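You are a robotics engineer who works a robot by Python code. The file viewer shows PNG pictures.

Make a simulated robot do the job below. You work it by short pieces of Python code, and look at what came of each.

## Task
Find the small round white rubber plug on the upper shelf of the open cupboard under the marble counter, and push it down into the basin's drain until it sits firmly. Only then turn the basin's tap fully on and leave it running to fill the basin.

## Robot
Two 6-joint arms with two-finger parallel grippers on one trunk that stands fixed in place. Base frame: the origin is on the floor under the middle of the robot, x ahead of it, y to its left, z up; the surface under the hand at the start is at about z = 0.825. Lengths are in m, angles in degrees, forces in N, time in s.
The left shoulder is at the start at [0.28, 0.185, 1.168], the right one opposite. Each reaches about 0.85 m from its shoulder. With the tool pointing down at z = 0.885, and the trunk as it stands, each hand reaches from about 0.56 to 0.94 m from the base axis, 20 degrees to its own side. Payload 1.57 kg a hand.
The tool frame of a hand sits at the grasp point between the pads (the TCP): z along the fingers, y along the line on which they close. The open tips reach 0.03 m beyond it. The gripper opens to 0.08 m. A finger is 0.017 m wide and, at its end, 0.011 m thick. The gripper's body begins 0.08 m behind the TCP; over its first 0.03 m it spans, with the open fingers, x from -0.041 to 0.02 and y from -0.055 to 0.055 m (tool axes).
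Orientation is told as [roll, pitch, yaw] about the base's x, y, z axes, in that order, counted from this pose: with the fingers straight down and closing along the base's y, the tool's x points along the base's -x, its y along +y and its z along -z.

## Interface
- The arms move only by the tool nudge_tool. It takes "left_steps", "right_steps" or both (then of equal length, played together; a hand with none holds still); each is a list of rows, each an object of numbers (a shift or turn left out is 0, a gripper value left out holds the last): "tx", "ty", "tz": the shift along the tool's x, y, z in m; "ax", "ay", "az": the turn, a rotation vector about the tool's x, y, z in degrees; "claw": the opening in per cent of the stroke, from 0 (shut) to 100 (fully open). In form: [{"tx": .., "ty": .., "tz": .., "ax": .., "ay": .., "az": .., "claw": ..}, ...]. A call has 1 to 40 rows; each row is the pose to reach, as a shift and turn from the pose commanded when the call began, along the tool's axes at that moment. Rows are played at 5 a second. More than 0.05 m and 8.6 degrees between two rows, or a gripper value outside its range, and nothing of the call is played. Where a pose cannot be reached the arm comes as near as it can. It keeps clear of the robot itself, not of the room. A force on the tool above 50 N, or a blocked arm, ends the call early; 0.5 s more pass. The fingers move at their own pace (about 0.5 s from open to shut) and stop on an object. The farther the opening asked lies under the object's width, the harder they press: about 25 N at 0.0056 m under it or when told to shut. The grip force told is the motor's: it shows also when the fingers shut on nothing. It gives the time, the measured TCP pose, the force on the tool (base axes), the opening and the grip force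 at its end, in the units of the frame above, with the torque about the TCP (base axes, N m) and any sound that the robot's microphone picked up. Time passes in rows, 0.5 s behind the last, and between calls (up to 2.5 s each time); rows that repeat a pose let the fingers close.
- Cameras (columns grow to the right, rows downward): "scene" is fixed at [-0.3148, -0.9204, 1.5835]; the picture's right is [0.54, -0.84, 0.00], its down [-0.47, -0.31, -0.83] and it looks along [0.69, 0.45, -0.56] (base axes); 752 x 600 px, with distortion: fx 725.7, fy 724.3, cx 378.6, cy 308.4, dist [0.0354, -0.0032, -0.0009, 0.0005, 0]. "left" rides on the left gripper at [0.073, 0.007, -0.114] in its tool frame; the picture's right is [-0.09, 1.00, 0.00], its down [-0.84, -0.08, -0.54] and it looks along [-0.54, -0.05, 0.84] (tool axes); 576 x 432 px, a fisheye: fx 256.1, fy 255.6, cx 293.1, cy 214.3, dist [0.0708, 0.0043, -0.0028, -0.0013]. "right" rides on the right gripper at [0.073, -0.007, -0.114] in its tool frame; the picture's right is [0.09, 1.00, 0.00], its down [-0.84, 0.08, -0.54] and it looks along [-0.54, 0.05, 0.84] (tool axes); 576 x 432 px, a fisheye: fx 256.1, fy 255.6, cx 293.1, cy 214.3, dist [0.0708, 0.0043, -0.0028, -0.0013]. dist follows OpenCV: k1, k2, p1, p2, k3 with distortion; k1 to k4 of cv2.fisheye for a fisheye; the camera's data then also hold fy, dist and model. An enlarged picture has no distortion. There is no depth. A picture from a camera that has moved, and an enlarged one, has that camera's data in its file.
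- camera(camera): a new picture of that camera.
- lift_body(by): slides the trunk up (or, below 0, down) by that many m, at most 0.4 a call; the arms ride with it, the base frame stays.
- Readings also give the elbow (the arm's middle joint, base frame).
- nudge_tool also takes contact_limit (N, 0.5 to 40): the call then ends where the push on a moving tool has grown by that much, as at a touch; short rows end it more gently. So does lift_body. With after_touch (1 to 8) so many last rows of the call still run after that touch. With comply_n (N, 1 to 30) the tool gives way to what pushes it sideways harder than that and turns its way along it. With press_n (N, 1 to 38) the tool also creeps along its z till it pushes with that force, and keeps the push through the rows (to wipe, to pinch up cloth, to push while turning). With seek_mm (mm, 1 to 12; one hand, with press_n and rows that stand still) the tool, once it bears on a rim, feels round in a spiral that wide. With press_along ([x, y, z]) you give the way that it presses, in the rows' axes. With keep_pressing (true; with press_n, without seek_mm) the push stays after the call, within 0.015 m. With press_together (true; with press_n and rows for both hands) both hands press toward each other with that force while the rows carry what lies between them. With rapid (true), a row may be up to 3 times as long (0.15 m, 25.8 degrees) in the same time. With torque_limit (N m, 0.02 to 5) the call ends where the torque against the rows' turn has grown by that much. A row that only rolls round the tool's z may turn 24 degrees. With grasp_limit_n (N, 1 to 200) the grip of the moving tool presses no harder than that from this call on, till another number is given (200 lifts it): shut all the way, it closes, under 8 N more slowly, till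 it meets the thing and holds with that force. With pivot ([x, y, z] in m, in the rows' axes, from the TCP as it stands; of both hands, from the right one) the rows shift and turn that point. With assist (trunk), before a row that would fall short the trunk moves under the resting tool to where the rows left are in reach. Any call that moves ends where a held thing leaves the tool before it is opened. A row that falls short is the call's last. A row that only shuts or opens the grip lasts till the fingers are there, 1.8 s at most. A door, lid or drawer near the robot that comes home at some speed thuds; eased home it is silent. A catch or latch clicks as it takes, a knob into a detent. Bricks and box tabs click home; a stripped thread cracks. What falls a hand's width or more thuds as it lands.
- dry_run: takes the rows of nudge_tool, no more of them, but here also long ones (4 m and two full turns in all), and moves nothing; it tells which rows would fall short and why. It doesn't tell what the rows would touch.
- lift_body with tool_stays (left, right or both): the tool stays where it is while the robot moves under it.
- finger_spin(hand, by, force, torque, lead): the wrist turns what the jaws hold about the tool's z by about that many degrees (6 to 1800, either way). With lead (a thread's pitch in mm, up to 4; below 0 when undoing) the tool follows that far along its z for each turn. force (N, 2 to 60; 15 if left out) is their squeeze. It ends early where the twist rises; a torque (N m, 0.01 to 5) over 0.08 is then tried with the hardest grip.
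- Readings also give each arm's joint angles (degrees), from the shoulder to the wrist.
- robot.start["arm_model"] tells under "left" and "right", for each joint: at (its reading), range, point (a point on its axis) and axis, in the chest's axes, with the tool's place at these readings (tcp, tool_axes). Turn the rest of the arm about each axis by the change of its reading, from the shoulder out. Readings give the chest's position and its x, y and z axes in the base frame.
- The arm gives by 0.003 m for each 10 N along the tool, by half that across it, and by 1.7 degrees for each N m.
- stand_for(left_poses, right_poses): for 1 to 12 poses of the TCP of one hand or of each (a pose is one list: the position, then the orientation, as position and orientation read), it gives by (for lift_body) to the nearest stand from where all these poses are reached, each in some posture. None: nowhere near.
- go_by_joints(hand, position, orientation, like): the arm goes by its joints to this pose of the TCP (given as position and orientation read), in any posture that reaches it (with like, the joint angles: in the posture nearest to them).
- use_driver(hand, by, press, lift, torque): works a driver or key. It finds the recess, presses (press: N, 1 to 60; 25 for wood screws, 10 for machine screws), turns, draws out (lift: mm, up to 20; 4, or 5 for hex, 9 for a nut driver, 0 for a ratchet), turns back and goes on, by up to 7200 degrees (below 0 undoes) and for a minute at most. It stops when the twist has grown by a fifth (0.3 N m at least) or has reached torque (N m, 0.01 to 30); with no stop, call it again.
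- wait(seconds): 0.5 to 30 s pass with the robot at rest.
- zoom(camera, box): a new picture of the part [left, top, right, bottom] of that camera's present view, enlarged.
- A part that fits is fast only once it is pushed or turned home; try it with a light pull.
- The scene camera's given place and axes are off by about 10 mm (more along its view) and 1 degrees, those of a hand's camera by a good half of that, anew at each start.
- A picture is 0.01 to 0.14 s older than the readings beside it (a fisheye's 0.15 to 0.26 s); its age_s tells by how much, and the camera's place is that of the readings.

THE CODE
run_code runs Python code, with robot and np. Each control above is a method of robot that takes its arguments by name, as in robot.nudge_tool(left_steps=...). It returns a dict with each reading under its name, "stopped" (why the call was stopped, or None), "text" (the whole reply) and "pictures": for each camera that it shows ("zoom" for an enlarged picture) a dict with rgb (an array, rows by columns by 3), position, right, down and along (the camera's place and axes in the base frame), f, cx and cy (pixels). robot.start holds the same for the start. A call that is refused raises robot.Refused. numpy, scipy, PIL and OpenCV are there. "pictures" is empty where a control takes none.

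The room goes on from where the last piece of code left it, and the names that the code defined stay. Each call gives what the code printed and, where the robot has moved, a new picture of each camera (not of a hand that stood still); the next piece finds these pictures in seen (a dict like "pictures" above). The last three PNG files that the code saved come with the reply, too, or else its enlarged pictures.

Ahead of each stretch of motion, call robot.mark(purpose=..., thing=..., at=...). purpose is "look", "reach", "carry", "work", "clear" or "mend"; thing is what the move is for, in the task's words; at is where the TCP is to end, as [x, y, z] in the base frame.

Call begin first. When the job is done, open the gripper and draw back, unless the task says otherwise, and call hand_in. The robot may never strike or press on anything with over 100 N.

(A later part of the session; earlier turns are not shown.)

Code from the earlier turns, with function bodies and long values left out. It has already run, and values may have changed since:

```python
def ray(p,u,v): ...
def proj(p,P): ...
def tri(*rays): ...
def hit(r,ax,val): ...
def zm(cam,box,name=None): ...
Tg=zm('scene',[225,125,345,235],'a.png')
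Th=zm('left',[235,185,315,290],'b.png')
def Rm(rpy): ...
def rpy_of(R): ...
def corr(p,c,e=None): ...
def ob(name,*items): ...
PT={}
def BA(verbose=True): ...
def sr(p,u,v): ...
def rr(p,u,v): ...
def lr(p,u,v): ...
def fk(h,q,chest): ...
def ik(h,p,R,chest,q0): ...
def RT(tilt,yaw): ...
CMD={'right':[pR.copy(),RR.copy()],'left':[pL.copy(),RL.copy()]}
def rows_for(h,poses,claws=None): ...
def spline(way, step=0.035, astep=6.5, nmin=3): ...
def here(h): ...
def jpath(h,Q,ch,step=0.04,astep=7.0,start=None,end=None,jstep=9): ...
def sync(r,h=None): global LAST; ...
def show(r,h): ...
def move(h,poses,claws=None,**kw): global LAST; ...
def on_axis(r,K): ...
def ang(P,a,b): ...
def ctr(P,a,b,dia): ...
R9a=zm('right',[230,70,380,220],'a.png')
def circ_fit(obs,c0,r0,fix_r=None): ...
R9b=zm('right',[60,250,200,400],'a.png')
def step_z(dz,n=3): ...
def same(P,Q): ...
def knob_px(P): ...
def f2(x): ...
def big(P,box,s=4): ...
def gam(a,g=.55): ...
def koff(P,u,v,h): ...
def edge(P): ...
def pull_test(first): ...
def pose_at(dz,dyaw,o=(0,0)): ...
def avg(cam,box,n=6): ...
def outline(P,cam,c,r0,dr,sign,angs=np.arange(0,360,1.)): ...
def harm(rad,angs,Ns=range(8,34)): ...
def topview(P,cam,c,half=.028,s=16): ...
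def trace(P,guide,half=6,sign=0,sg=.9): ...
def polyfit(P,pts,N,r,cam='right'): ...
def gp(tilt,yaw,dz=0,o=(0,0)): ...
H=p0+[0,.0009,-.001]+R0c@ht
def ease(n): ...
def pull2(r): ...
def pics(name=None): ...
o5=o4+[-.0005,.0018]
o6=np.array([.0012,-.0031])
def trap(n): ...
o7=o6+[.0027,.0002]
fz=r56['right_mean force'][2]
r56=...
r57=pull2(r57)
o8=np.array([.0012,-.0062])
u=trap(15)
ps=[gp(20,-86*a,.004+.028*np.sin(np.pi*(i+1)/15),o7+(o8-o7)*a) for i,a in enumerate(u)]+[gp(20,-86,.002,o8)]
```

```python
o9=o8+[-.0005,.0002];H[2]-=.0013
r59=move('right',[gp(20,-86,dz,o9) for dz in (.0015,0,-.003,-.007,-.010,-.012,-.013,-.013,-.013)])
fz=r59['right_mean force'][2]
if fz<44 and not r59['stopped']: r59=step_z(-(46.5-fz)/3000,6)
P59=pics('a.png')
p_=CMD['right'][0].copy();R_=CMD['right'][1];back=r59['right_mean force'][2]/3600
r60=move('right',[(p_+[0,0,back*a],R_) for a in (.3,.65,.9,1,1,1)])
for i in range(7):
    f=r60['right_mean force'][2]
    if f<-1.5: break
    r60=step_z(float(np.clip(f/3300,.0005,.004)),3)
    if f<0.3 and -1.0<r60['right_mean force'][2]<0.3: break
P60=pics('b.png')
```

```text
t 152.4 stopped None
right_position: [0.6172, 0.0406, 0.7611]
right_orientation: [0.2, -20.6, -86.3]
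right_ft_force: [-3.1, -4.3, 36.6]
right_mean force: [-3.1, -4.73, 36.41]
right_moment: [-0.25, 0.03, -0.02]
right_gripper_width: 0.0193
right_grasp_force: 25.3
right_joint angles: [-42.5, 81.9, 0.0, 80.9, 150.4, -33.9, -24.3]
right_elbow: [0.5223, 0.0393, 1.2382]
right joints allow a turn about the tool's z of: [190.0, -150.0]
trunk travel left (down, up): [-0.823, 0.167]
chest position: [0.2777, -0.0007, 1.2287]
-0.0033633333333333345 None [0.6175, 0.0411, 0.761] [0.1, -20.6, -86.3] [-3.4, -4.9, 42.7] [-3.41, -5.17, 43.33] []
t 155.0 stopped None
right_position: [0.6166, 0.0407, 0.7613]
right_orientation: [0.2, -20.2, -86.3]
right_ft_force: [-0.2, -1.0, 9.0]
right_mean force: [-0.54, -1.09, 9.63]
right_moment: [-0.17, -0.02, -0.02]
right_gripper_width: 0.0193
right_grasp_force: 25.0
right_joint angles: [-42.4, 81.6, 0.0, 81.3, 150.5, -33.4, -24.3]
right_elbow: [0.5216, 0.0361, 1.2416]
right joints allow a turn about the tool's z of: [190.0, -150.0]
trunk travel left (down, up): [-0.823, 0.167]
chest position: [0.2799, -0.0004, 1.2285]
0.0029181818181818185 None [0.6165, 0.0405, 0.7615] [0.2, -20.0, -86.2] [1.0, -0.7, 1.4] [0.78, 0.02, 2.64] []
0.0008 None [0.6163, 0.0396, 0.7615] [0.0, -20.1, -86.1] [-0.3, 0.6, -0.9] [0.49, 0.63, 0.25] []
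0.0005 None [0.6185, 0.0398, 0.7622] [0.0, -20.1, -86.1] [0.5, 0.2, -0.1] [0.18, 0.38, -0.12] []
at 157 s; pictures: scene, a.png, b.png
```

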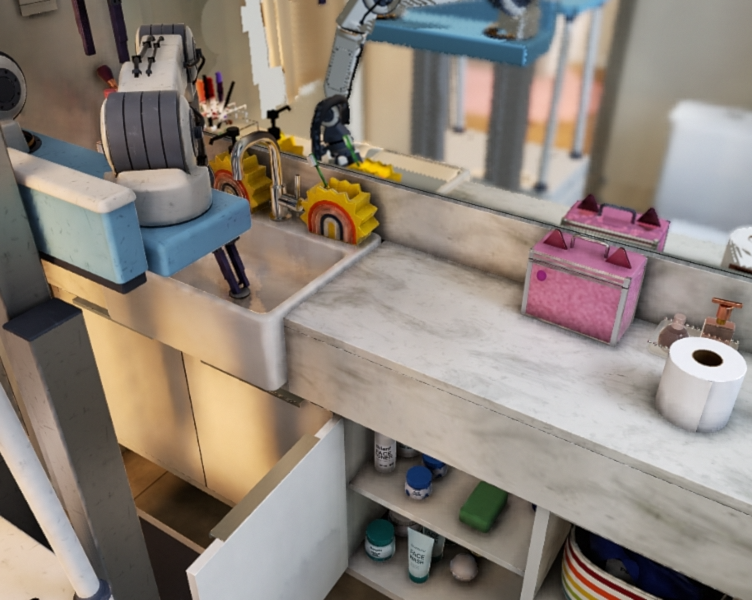

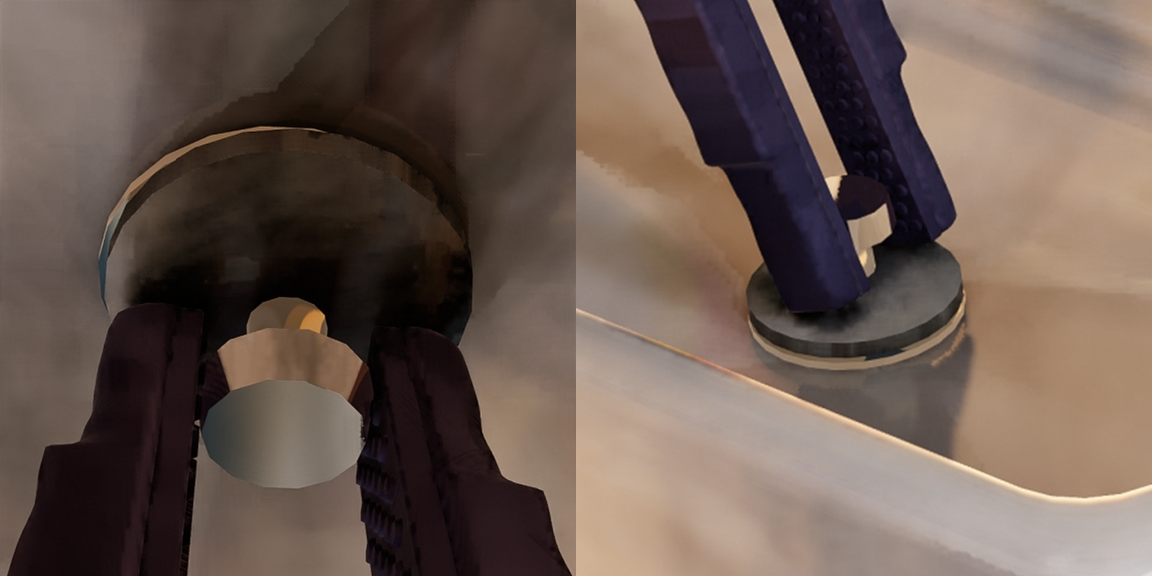

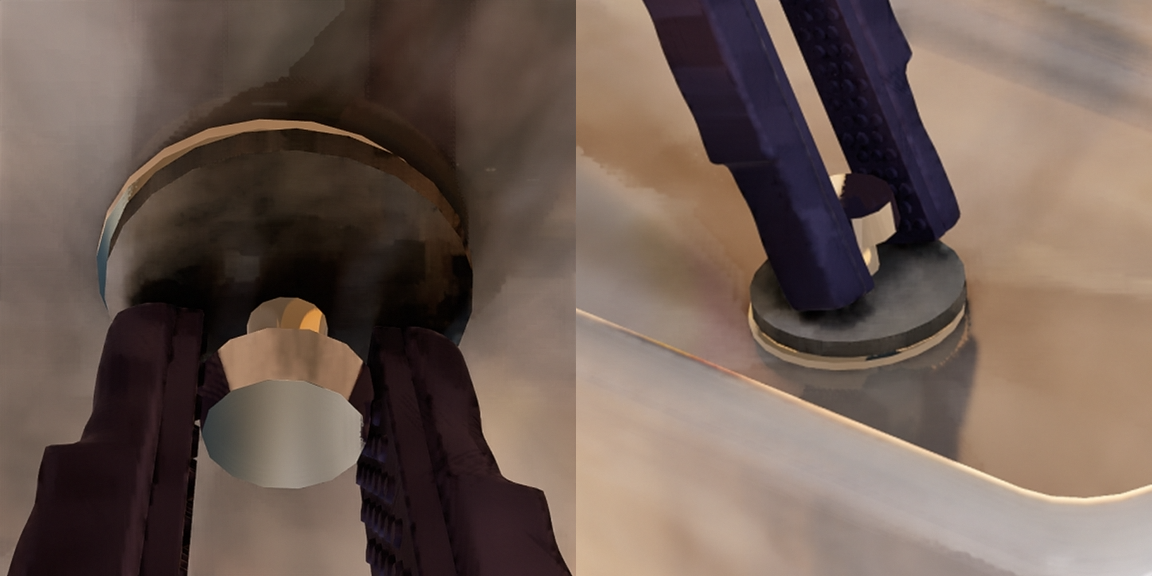

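```python
r61=step_z(.0008,3)
if r61['right_mean force'][2]>-1.2:
    robot.mark(purpose="work",thing="small round white rubber plug",at=[float(x) for x in gp(20,0,0,o7)[0]])
    u=trap(15)
    ps=[gp(20,-86*(1-a),.005+.032*np.sin(np.pi*(i+1)/15),o9+(o7-o9)*a) for i,a in enumerate(u)]+[gp(20,0,.0035,o7)]
    r62=move('right',ps);P62=pics('a.png')
```

```text
0.0008 None [0.6185, 0.0397, 0.7622] [0.1, -20.1, -86.1] [-0.8, 0.1, 0.7] [0.1, -0.11, 0.33] []
t 161.4 stopped None
right_position: [0.6123, 0.0357, 0.7641]
right_orientation: [0.2, -20.2, -0.4]
right_ft_force: [0.2, 0.4, 0.3]
right_moment: [-0.01, 0.01, 0.01]
right_gripper_width: 0.0193
right_grasp_force: 24.5
right_joint angles: [-40.9, 76.7, 0.0, 108.6, 32.9, -24.5, 8.9]
right_elbow: [0.5288, 0.0306, 1.2688]
right joints allow a turn about the tool's z of: [160.0, -180.0]
trunk travel left (down, up): [-0.823, 0.167]
chest position: [0.2802, -0.0004, 1.2285]
at 161 s; pictures: scene, right, a.png
```

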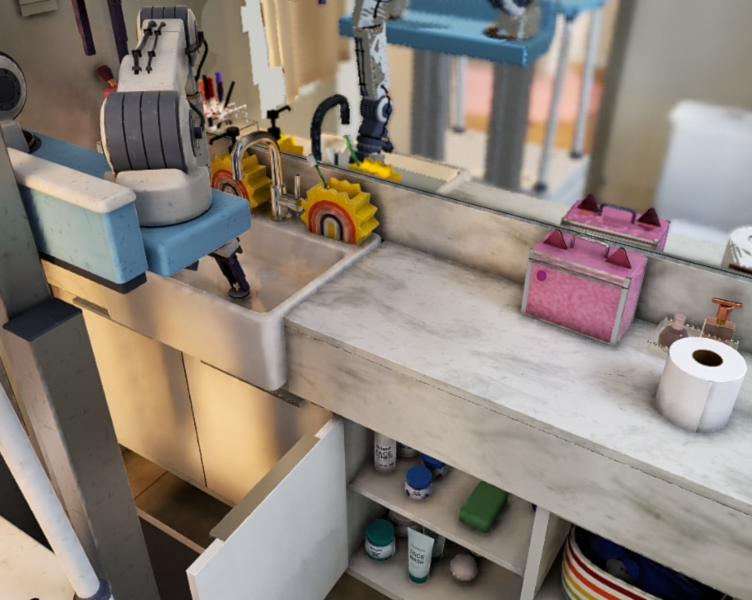

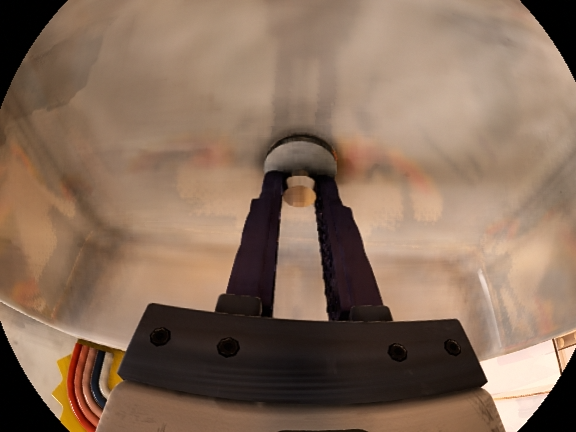

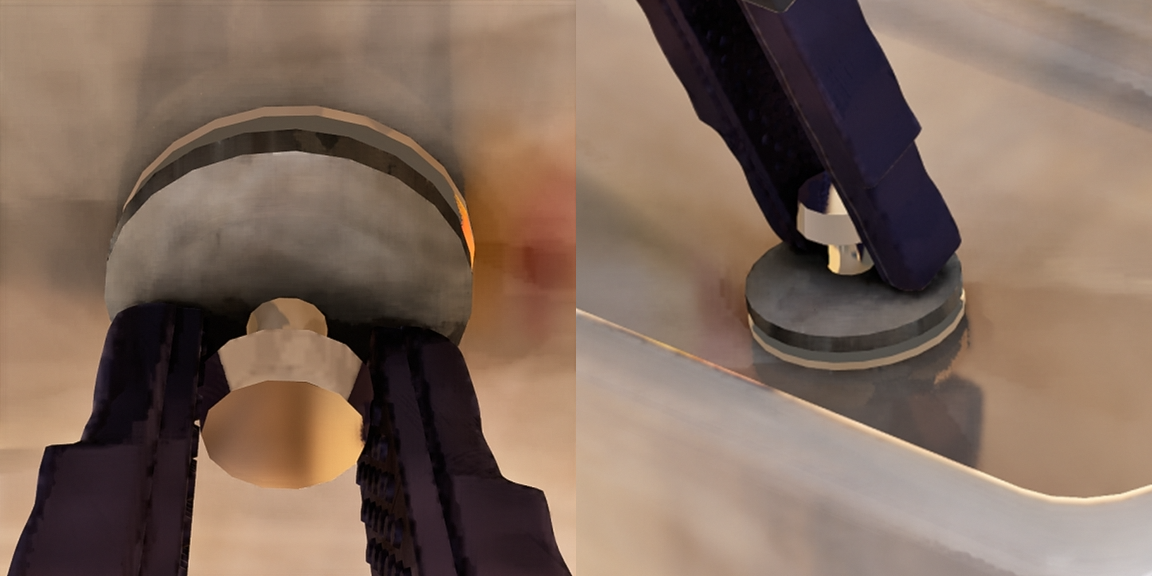

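```python
o10=o7+[0,.0003]
r63=move('right',[gp(20,0,dz,o10) for dz in (.002,0,-.003,-.007,-.011,-.014,-.0148)+(-.0148,)*7]);P63=pics('a.png')
r64=move('right',[gp(20,0,dz,o10) for dz in (-.011,-.006,-.003,-.003,-.003,-.003,-.003)],[0,0,0,0,40,40,40]);P64=pics('b.png')
```

```text
t 164.3 stopped None
right_position: [0.6122, 0.0366, 0.7617]
right_orientation: [0.1, -20.9, -0.5]
right_ft_force: [-3.2, -6.3, 41.4]
right_mean force: [-4.12, -6.51, 42.63]
right_moment: [-0.18, -0.02, -0.05]
right_gripper_width: 0.0193
right_grasp_force: 25.2
right_joint angles: [-41.2, 77.6, 0.0, 107.9, 33.7, -25.1, 8.7]
right_elbow: [0.5285, 0.0325, 1.265]
right joints allow a turn about the tool's z of: [160.0, -180.0]
trunk travel left (down, up): [-0.823, 0.167]
chest position: [0.2782, 0.0008, 1.2276]
t 166.0 stopped None
right_position: [0.612, 0.037, 0.7614]
right_orientation: [0.0, -20.3, -0.4]
right_ft_force: [-0.3, -0.4, 9.6]
right_mean force: [-0.43, -0.34, 9.28]
right_moment: [0.02, -0.03, 0.0]
right_gripper_width: 0.0333
right_grasp_force: 2.1
right_joint angles: [-41.2, 77.4, 0.0, 107.8, 34.0, -24.6, 8.2]
right_elbow: [0.526, 0.0288, 1.2653]
right joints allow a turn about the tool's z of: [160.0, -180.0]
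trunk travel left (down, up): [-0.823, 0.167]
chest position: [0.2793, -0.0006, 1.2266]
at 166 s; pictures: scene, right, a.png, b.png
```

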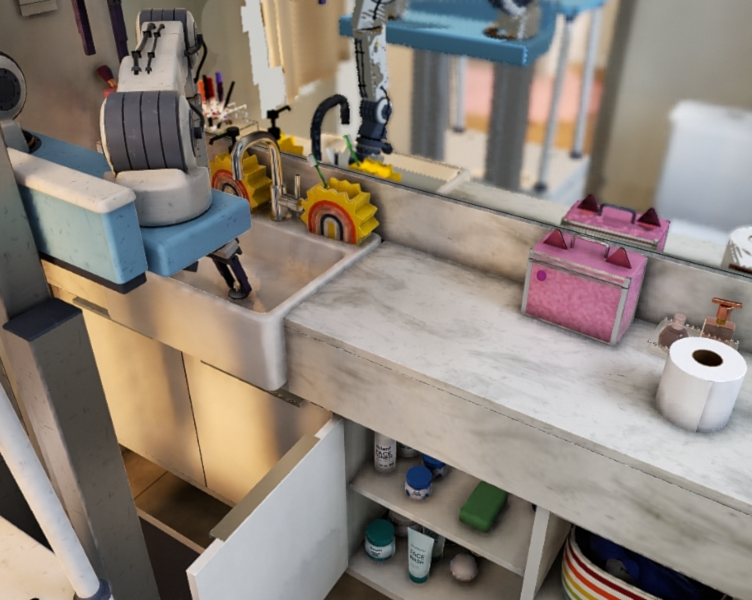

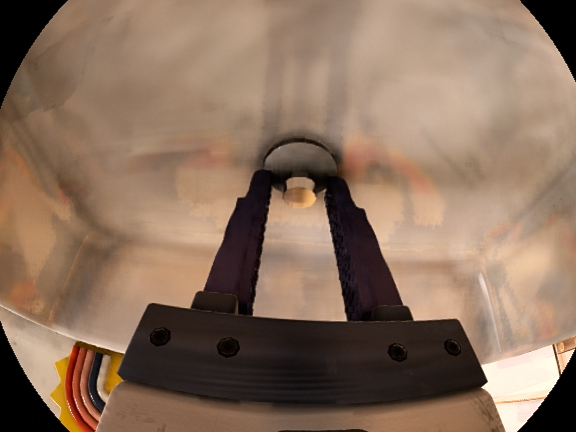

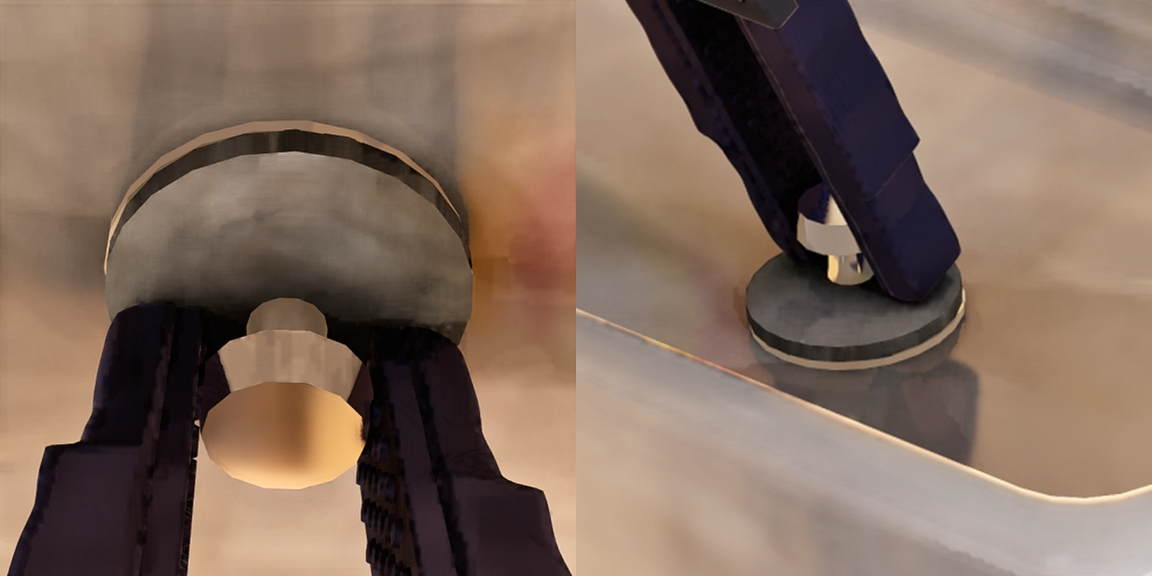

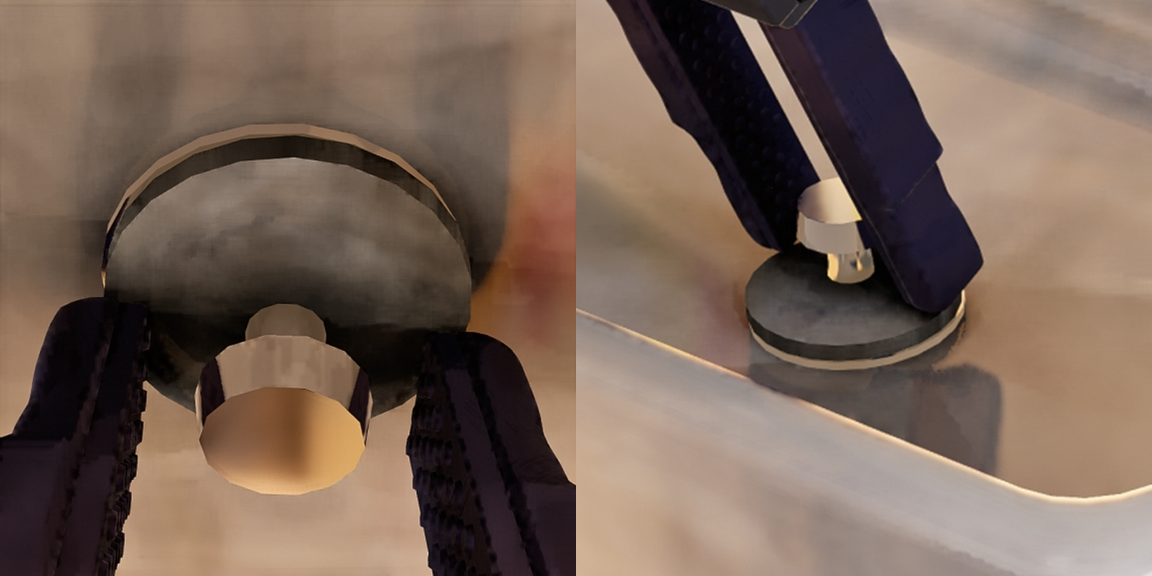

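```python
ob('levertip',('right',R9b,291,360))
ob('hubend',('right',R9b,306,163),('scene',Tg,457,432))
ob('drain',('right',R9a,289,170))
BA()
LT=PT['levertip'];HE=PT['hubend']
print('lever base',on_axis(sr(Tg,441,399),LT),on_axis(rr(R9b,326,203),LT),on_axis(lr(Th,213,265),LT))
print('lever dia',np.linalg.norm(on_axis(sr(Tg,431,300),LT)-on_axis(sr(Tg,455,300),LT)))
print('sun tooth',tri(rr(R9b,270,153),sr(Tg,458,492)),tri(rr(R9b,236,275),sr(Tg,461,422)),tri(rr(R9b,134,420),sr(Tg,496,357)))
print('riser',hit(sr(Tg,336,330),0,LT[0]),'spout top',hit(sr(Tg,240,30),1,.04))
```

```text
scene [0.0012 0.0098 0.0033] [-0.0952 -0.0527 -0.353 ]
left [-0.0029  0.0053  0.0003] [0.0621 0.5615 0.3101]
right [-0.0039  0.0032  0.0015] [ 0.5146  0.0194 -0.7332]
boxbl [ 0.7325 -0.5514  0.8236] [[0.2, -0.3], [1.0, 0.5], [-1.1, -1.8]]
ccorner [ 0.4877 -0.1989  0.8211] [[-0.4, -0.1], [-0.3, 0.1]]
disc [ 0.6272 -0.6769  0.4166] [[-1.8, -0.1], [2.2, 0.1]]
dot [ 0.7298 -0.5789  0.917 ] [[0.3, -0.3], [1.5, 0.3], [-0.9, -0.6]]
drain [0.6157 0.0363 0.7196] [[0.4, 1.1], [-0.3, 0.3], [-0.5, 0.4], [-0.2, -2.8], [0.4, -0.2], [0.1, 0.1], [1.2, 0.1], [-0.5, 1.3]]
ear1 [ 0.7645 -0.5831  0.9922] [[-0.0, 0.0], [-0.0, 0.0]]
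ear2 [ 0.7598 -0.6934  0.993 ] [[-0.1, 0.3], [-0.0, 0.2]]
h1 [ 0.4329 -0.3139  0.6303] [[0.1, -0.0], [0.1, -0.1]]
h2 [ 0.4318 -0.2817  0.6265] [[0.7, 0.0], [0.5, -0.2]]
hubend [ 0.7739 -0.016   0.8806] [[0.4, 0.2], [0.7, 0.3]]
knob [ 0.6137 -0.6726  0.4431] [[-2.9, -2.2], [0.4, 0.2], [0.8, 2.9], [1.3, 0.1]]
levertip [ 0.7731 -0.0138  0.9486] [[-0.2, -0.5], [0.8, -0.7], [-0.5, -0.0]]
pump [0.7715 0.156  1.0137] [[-2.6, -1.7], [-0.3, 0.8], [-0.3, -0.6]]
spout [0.6581 0.0414 0.9701] [[0.4, 1.2], [-0.1, 0.7], [0.5, -0.1]]
[[-0.5, -0.1], [0.5, 0.1], [-0.4, -0.4], [0.8, -0.1], [0.3, -0.7], [-1.3, -0.9], [-1.0, 0.5], [0.3, 0.1], [-0.7, 0.6], [0.5, -0.9], [0.4, 0.1], [1.2, -0.2], [0.4, 1.2], [-0.3, -0.4], [0.0, 0.5], [-0.1, -0.4], [-0.3, 0.5], [-1.4, -0.2], [-1.7, -0.1], [-1.4, 0.7], [-0.3, -0.0], [-0.6, 0.1], [-0.5, -0.3]]
lever base [ 0.7706 -0.0109  0.8949] [ 0.7716 -0.0097  0.8956] [ 0.7743 -0.0097  0.8916]
lever dia 0.009185009560272683
sun tooth (array([ 0.7528, -0.0319,  0.8677]), [0.0005, 0.0005]) (array([ 0.7498, -0.0374,  0.9007]), [0.0001, 0.0001]) (array([ 0.7516, -0.0542,  0.9318]), [0.0007, 0.0007])
riser [0.7731 0.0427 0.9095] spout top [0.7305 0.04   1.0464]
at 166 s; pictures: none, as the robot has not moved
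```

```python
sync(r64,'right');CMD['right']=[CMD['right'][0]+[0,0,-.003],RT(20,0)]
HUB=np.array([.7728,-.013,.8806]);RAD=.057;lt=np.array([0,0,.018])
def lp(alpha,tilt,yaw,rad=RAD,off=(0,0,0)):
    R=RT(tilt,yaw);a=np.radians(alpha)
    return (HUB+rad*np.array([-np.sin(a),0,np.cos(a)])+off-R@lt,R)
pg_,Rg_=lp(0,48,12);hd=np.array([np.cos(np.radians(12)),np.sin(np.radians(12)),0]);pre=pg_-.04*hd
p0=CMD['right'][0]
way=[here('right'),np.r_[p0+[0,0,.028],0,-20,0],[.635,-.015,.88,0,-36,8],[.675,-.031,.936,0,-46,12],np.r_[pre,0,-48,12]]
ps=spline(way,step=.028);ch=np.array(r64['chest position']);q=r64['right_joint angles']
spout=np.array([[.658,.041,z_] for z_ in np.linspace(.97,1.01,5)]+[[x_,.041,1.034] for x_ in np.linspace(.675,.755,9)]+[[.773,.042,z_] for z_ in np.linspace(.85,1.015,17)])
def clear(p,R):
    S=(spout-p)@R;d=[]
    for lo,hi in [([-.009,-.03,-.08],[.009,.03,.03]),([-.02,-.045,-.125],[.02,.045,-.08]),([-.043,-.02,-.125],[0,.02,-.08]),([-.04,-.045,-.27],[.04,.045,-.125])]:
        d.append(np.linalg.norm(S-np.clip(S,lo,hi),axis=1).min()-.012)
    return round(min(d),3)
for p,R in ps+[lp(a,48+24*a/90,12-4*a/90) for a in (0,15,30,45,60,75,90,100)]:
    q,e=ik('right',p,R,ch,q);print(p,np.round(q),round(e,3),clear(p,R))
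print(robot.dry_run(right_steps=rows_for('right',ps))['text'])
```

```text
[0.612  0.037  0.7671] [-41.  76.   0. 109.  34. -24.   8.] 0.0 0.061
[0.612  0.037  0.7844] [-41.  73.   0. 111.  35. -23.   7.] 0.0 0.055
[0.6137 0.0313 0.8094] [-41.  69.   0. 116.  33. -25.   7.] 0.0 0.046
[0.6182 0.0178 0.8312] [-39.  66.   0. 121.  29. -31.   8.] 0.0 0.041
[0.6243 0.0024 0.8512] [-37.  64.   0. 126.  25. -39.   9.] 0.0 0.039
[ 0.6319 -0.0113  0.8719] [-35.  62.   0. 131.  21. -46.   8.] 0.0 0.04
[ 0.6414 -0.0201  0.8944] [-33.  60.   0. 134.  18. -52.   7.] 0.0 0.045
[ 0.6543 -0.0269  0.9158] [-30.  58.   0. 136.  15. -56.   5.] 0.0 0.042
[ 0.6721 -0.0309  0.9342] [-27.  55.   0. 137.  13. -57.   4.] 0.0 0.035
[ 0.6956 -0.0293  0.9448] [-26.  54.   0. 134.  12. -55.   2.] 0.0 0.027
[ 0.7122 -0.0262  0.9487] [-25.  54.   0. 131.  12. -53.   1.] 0.0 0.021
[ 0.7206 -0.0241  0.9496] [-25.  54.   0. 129.  12. -51.   1.] 0.0 0.02
[ 0.7597 -0.0158  0.9496] [-23.  55.   0. 121.  12. -44.  -1.] 0.0 0.012
[ 0.7441 -0.0158  0.9467] [-25.  57.   0. 125.  13. -54.   1.] 0.0 0.012
[ 0.7296 -0.0158  0.94  ] [-27.  60.   0. 127.  15. -63.   2.] 0.0 0.012
[ 0.7171 -0.0157  0.9299] [-29.  65.   0. 128.  17. -72.   4.] 0.0 0.012
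[ 0.7075 -0.0156  0.917 ] [-31.  70.   0. 127.  20. -81.   7.] 0.0 0.018
[ 0.7012 -0.0155  0.9021] [-33.  76.   0. 125.  22. -87.   8.] 0.0 0.03
[ 0.6988 -0.0154  0.8862] [-34.  82.   0. 121.  25. -93.  10.] 0.0 0.041
[ 0.6995 -0.0153  0.8755] [-35.  86.   0. 117.  26. -95.  10.] 0.0 0.04
every row is in reach
at 166 s; pictures: scene
```

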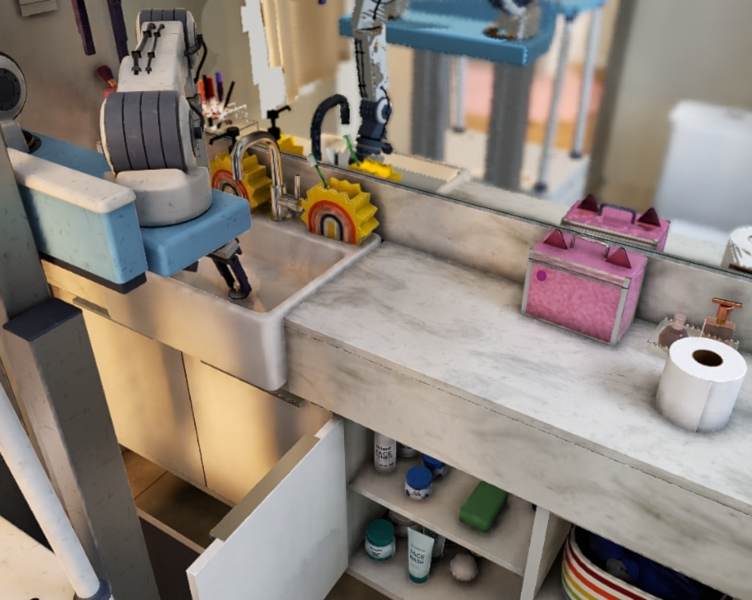

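```python
robot.mark(purpose="reach",thing="basin's tap",at=[float(x) for x in pg_])
r65=move('right',ps,[40]*4+[30]*(len(ps)-4))
R65a=zm('right',[225,110,375,260],'a.png')
S65a=zm('scene',[205,262,275,322],'b.png')
S65b=zm('scene',[230,110,360,230],'c.png')
```

```text
t 168.8 stopped None
right_position: [0.7202, -0.0274, 0.949]
right_orientation: [0.1, -48.0, 11.6]
right_ft_force: [0.8, -0.4, -0.2]
right_moment: [0.03, 0.03, 0.02]
right_gripper_width: 0.0244
right_grasp_force: 0.1
right_joint angles: [-24.2, 54.1, 0.0, 129.6, 11.9, -51.6, 1.1]
right_elbow: [0.5433, -0.0662, 1.3895]
right joints allow a turn about the tool's z of: [170.0, -170.0]
trunk travel left (down, up): [-0.823, 0.167]
chest position: [0.2796, -0.0006, 1.2265]
at 169 s; pictures: scene, right, a.png, b.png, c.png
```

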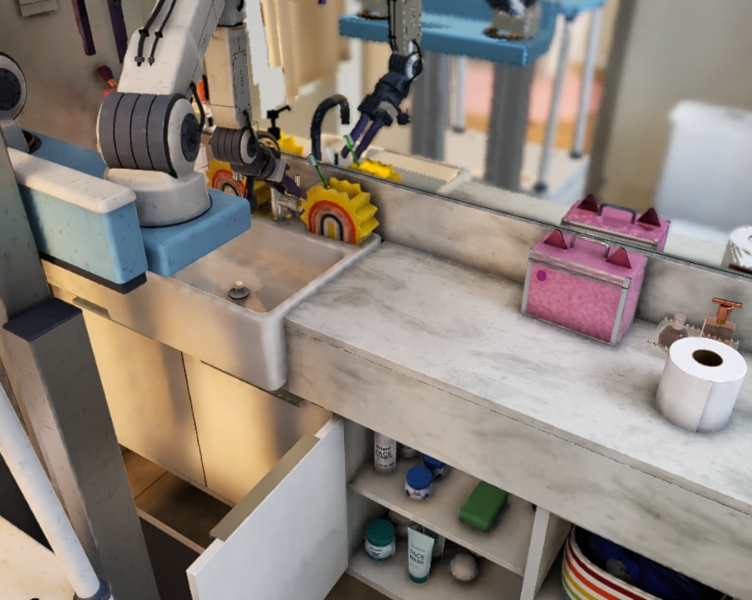

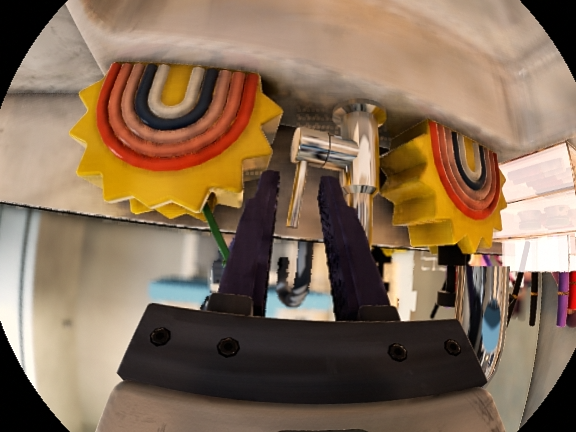

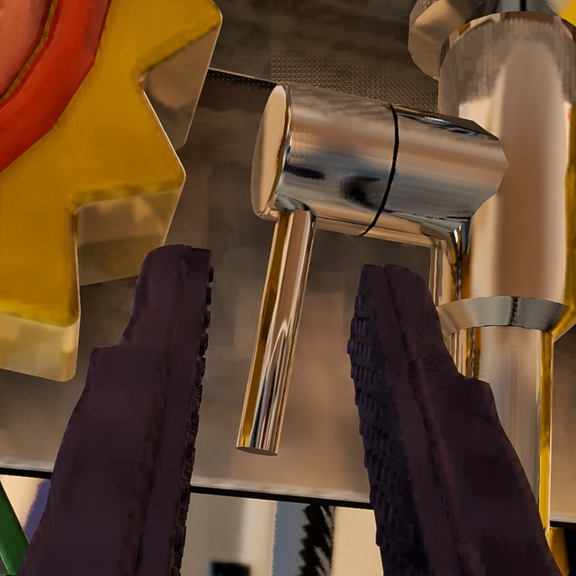

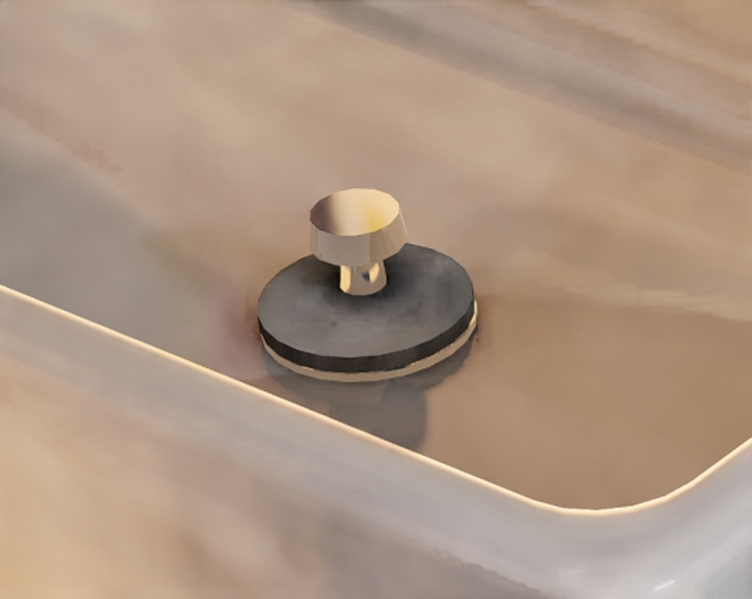

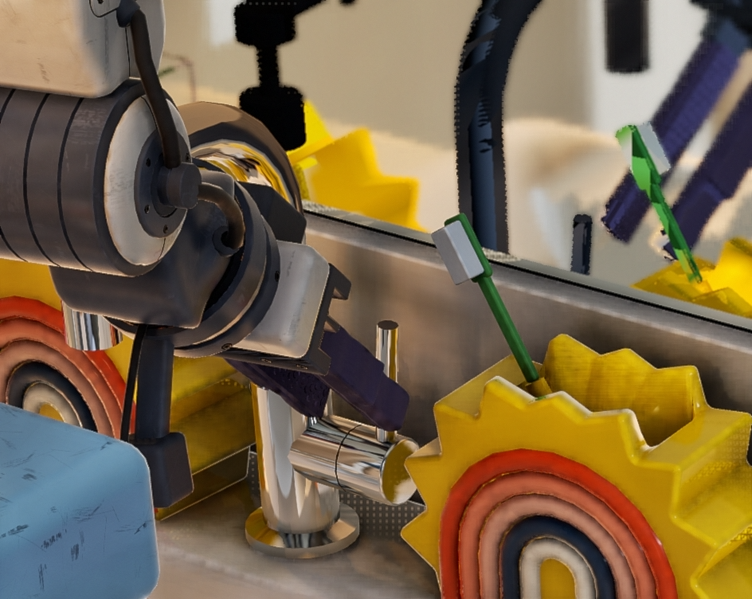

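```python
tip,er=tri(rr(R65a,257,451),rr(R9b,291,360),sr(Tg,443,272));print(tip,er)
pm=np.array(r65['right_position']);Rm_=Rm(r65['right_orientation'])
g=on_axis(rr(R65a,266,398),tip);base=on_axis(rr(R65a,297,213),tip);print(g,base,Rm_.T@(g-pm),Rm_.T@(R65a['position']-pm))
he=tri(rr(R65a,269,150),rr(R9b,306,163),sr(Tg,457,432));print(he)
gt_=Rm_.T@(g-R65a['position'])+[.0734,-.007,-.1139];print('pin in tool',gt_)
```

```text
[ 0.773  -0.015   0.9498] [0.0028, 0.0017, 0.0014]
[ 0.7732 -0.0159  0.9409] [ 0.7723 -0.0126  0.9004] [-0.0302  0.0006  0.0457] [ 0.0728 -0.006  -0.1138]
(array([ 0.7757, -0.0165,  0.8822]), [0.0039, 0.0015, 0.0028])
pin in tool [-0.0296 -0.0004  0.0457]
at 169 s; pictures: none, as the robot has not moved
```

```python
p0,R0c=CMD['right']
r66=move('right',[(p0+(pg_-p0)*a,Rg_) for a in (.15,.45,.8,1,1)])
r67=move('right',[(pg_,Rg_)]*2,[0,0],grasp_limit_n=12)
R67a=zm('right',[225,110,375,260],'a.png')
S67b=zm('scene',[230,110,360,230],'c.png')
```

```text
t 170.1 stopped None
right_position: [0.7581, -0.0188, 0.9502]
right_orientation: [0.1, -48.0, 11.5]
right_ft_force: [0.1, -0.7, -0.9]
right_moment: [-0.04, 0.02, 0.0]
right_gripper_width: 0.0244
right_grasp_force: 0.2
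right_joint angles: [-22.7, 54.6, 0.0, 122.0, 11.7, -44.6, -0.8]
right_elbow: [0.5485, -0.0757, 1.3908]
right joints allow a turn about the tool's z of: [170.0, -170.0]
trunk travel left (down, up): [-0.823, 0.167]
chest position: [0.2796, -0.0006, 1.2265]
t 171.7 stopped None
right_position: [0.7575, -0.0175, 0.9494]
right_orientation: [0.8, -48.2, 11.5]
right_ft_force: [-0.6, 2.4, 0.1]
right_mean force: [-0.67, 2.39, -0.08]
right_moment: [0.31, 0.15, 0.11]
right_gripper_width: 0.011
right_grasp_force: 12.0
right_joint angles: [-22.6, 54.7, 0.0, 122.0, 10.5, -45.0, -0.1]
right_elbow: [0.5481, -0.0733, 1.3914]
right joints allow a turn about the tool's z of: [170.0, -170.0]
trunk travel left (down, up): [-0.823, 0.167]
chest position: [0.2796, -0.0004, 1.2265]
at 172 s; pictures: scene, right, a.png, c.png
```

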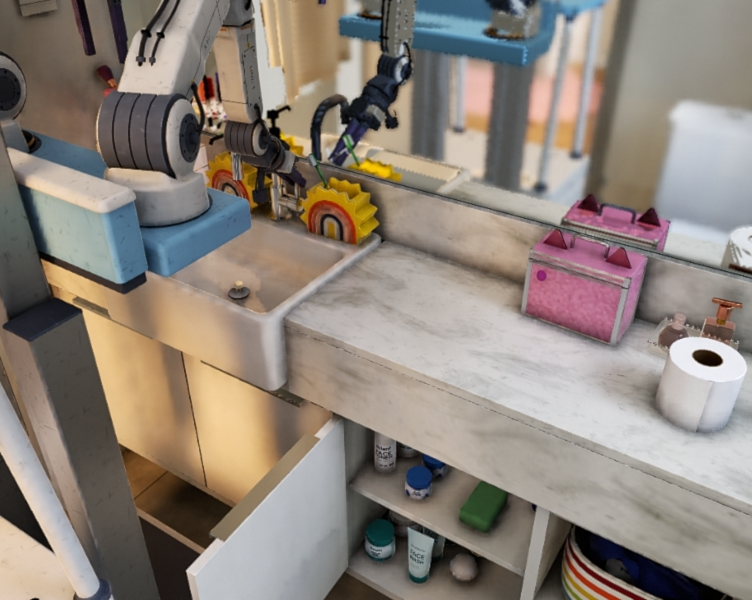

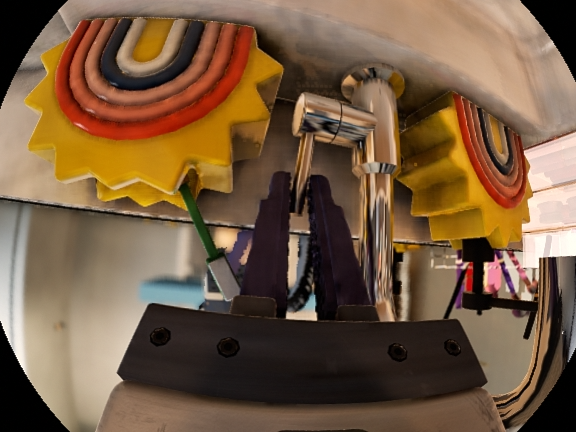

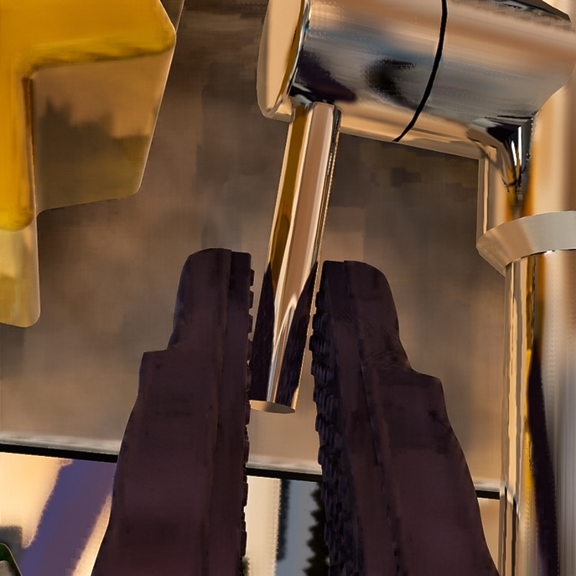

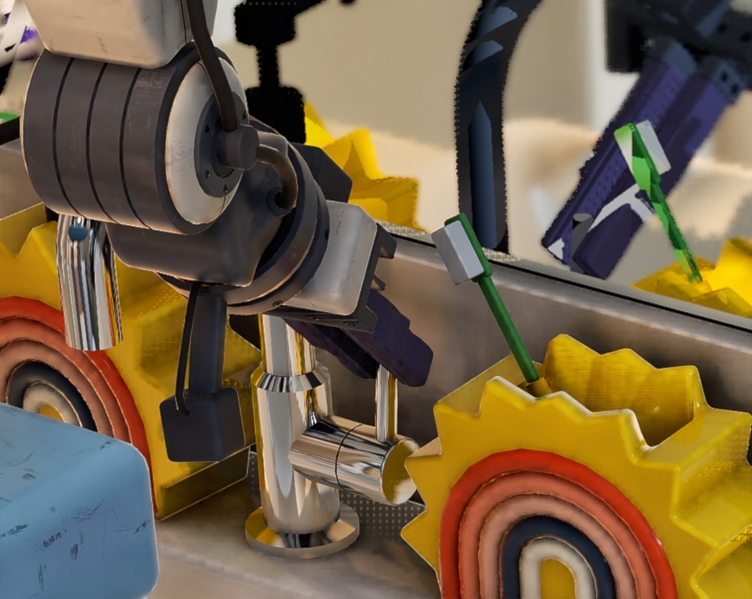

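```python
def la(a): return lp(a,48+26*min(a,90)/90,12-4*min(a,90)/90,off=(0,.0005,0))
robot.mark(purpose="work",thing="basin's tap",at=[float(x) for x in la(90)[0]])
r68=move('right',[la(a) for a in (2,5,9,13,17,22,26,30)],contact_limit=14)
R68a=zm('right',[225,110,375,260],'a.png')
S68b=zm('scene',[200,120,340,310],'c.png')
```

```text
t 173.8 stopped None
right_position: [0.7287, -0.0185, 0.9409]
right_orientation: [0.6, -57.1, 10.1]
right_ft_force: [1.8, -1.3, 0.7]
right_moment: [0.25, -0.07, 0.12]
right_gripper_width: 0.009
right_grasp_force: 13.1
right_joint angles: [-26.6, 60.9, 0.0, 127.9, 14.5, -65.6, 3.0]
right_elbow: [0.5525, -0.0497, 1.3555]
right joints allow a turn about the tool's z of: [170.0, -170.0]
trunk travel left (down, up): [-0.823, 0.167]
chest position: [0.2796, -0.0007, 1.2266]
at 174 s; pictures: scene, right, a.png, c.png
```

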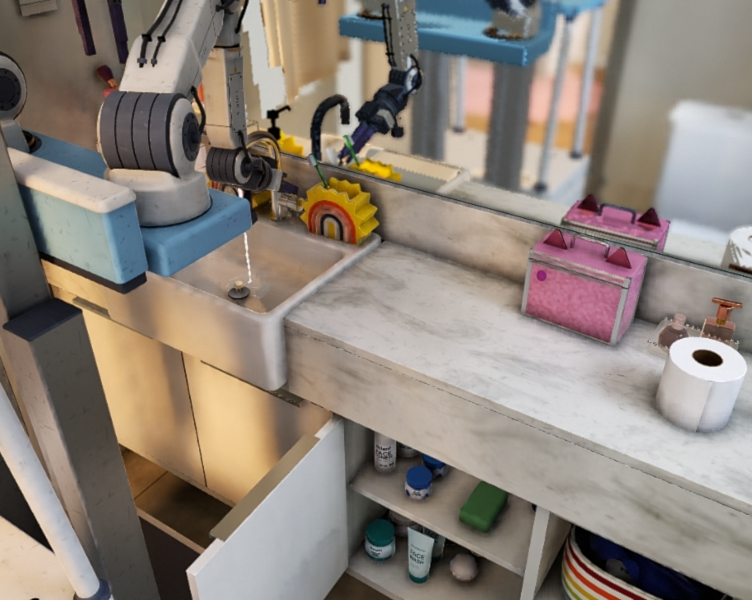

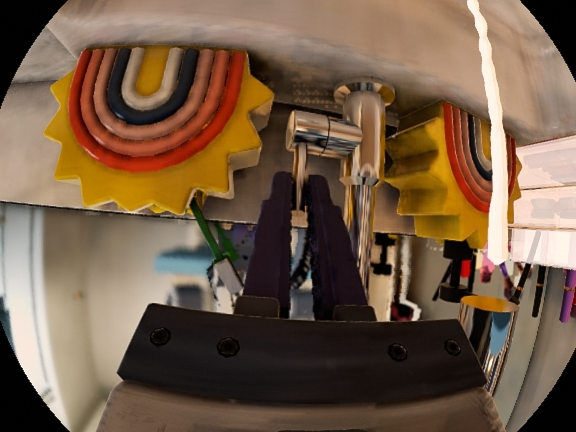

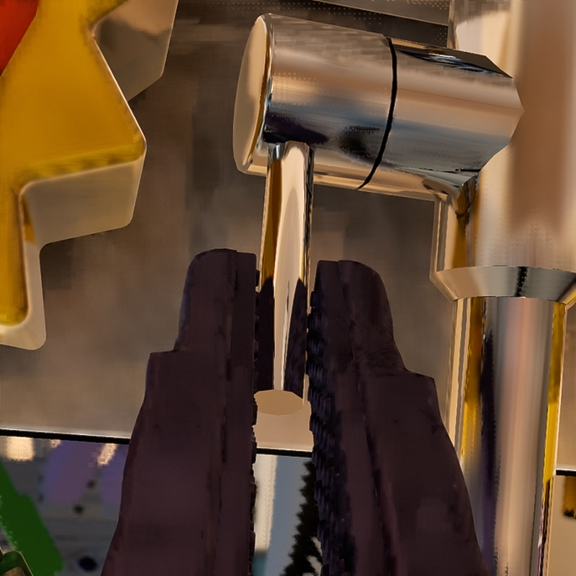

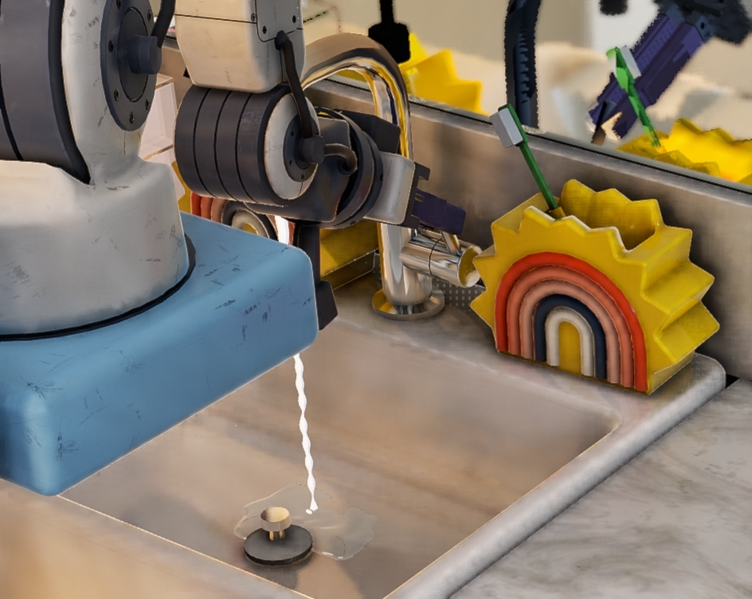

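```python
r69=move('right',[la(a) for a in np.arange(34,103,4)],contact_limit=7)
def lever_now(r):
    P=np.array(r['right_position'])+Rm(r['right_orientation'])@lt-HUB;return np.degrees(np.arctan2(-P[0],P[2])),np.hypot(P[0],P[2])
print(lever_now(r67),lever_now(r68),lever_now(r69))
R69a=zm('right',[225,110,375,260],'a.png')
S69b=zm('scene',[200,120,340,310],'c.png')
```

```text
t 177.1 stopped stopped in row 14 (right hand): the force on the tool changed by as much as was asked; the commanded pose now lies on the row's line, as far along as the tool got
right_position: [0.6994, -0.0172, 0.8997]
right_orientation: [-0.8, -71.1, 8.2]
right_ft_force: [-1.6, -0.1, -0.7]
right_moment: [-0.01, 0.1, -0.14]
right_gripper_width: 0.0084
right_grasp_force: 11.3
right_joint angles: [-34.1, 79.0, 0.0, 123.5, 25.3, -91.4, 9.7]
right_elbow: [0.5541, 0.0011, 1.2579]
right joints allow a turn about the tool's z of: [160.0, -180.0]
trunk travel left (down, up): [-0.823, 0.167]
chest position: [0.2796, -0.0006, 1.2264]
stopped in row 14 (right hand): the force on the tool changed by as much as was asked; the commanded pose now lies on the row's line, as far along as the tool got
(np.float64(2.2201703175104934), np.float64(0.05684625719459374)) (np.float64(30.072432159841394), np.float64(0.058382050756649734)) (np.float64(76.78494366556086), np.float64(0.058047531858945935))
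at 177 s; pictures: scene, right, a.png, c.png
```

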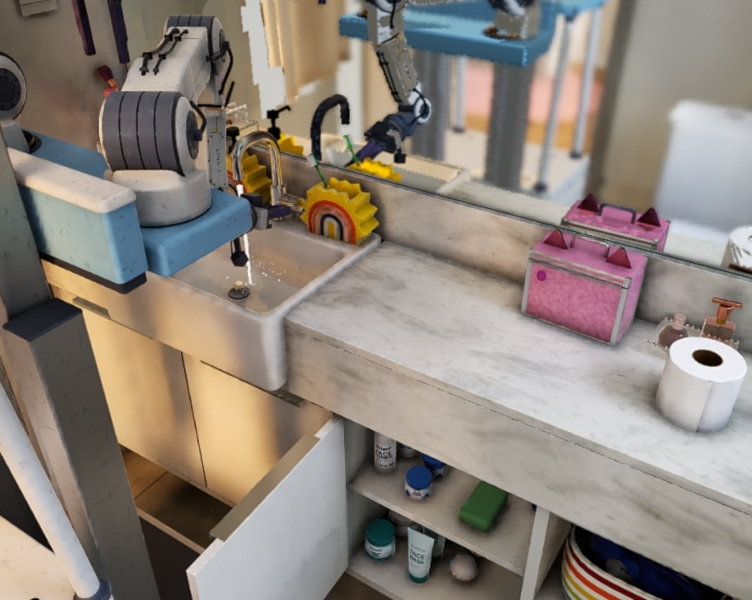

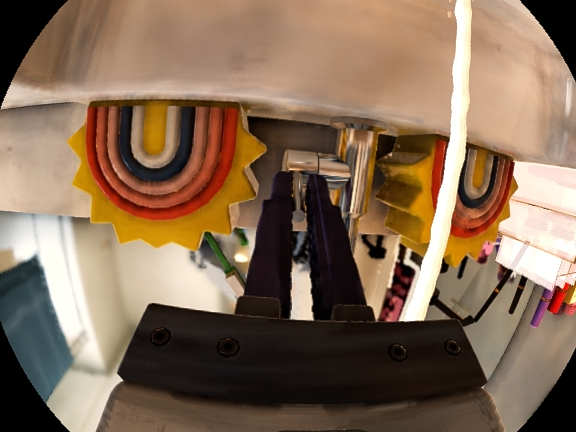

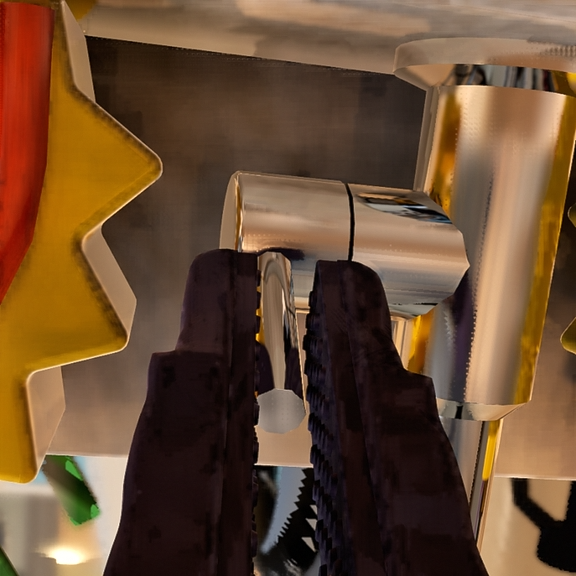

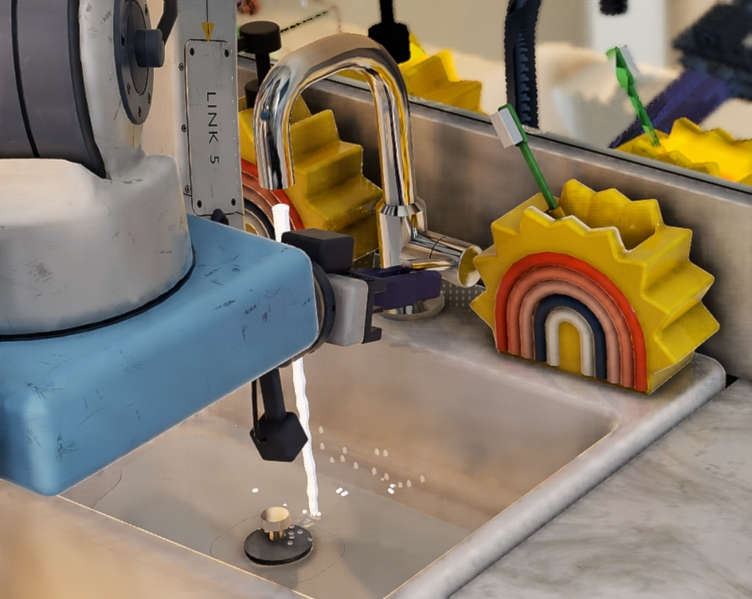

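```python
p0,R0c=CMD['right'];tg=np.array([-.2,0,-.98]);p_stop=p0.copy()
r70=move('right',[(p0+tg*d,R0c) for d in (.0012,.0025,.0036,.0036,.0036)]);print(lever_now(r70))
R70a=zm('right',[225,110,375,260],'a.png')
```

```text
t 180.7 stopped stopped in row 4 (right hand): the held thing left the tool; the commanded pose is now the measured one
right_position: [0.6991, -0.0175, 0.8971]
right_orientation: [0.4, -71.9, 7.7]
right_ft_force: [0.1, -0.1, -0.2]
right_moment: [0.0, 0.03, 0.02]
right_gripper_width: 0.0003
right_grasp_force: 0.1
right_joint angles: [-33.7, 80.1, 0.0, 122.7, 24.4, -92.7, 9.8]
right_elbow: [0.5549, -0.0016, 1.2495]
right joints allow a turn about the tool's z of: [160.0, -180.0]
trunk travel left (down, up): [-0.823, 0.167]
chest position: [0.2796, -0.0005, 1.2265]
stopped in row 4 (right hand): the held thing left the tool; the commanded pose is now the measured one
(np.float64(79.12211868928176), np.float64(0.057800824158888466))
at 181 s; pictures: scene, right, a.png
```

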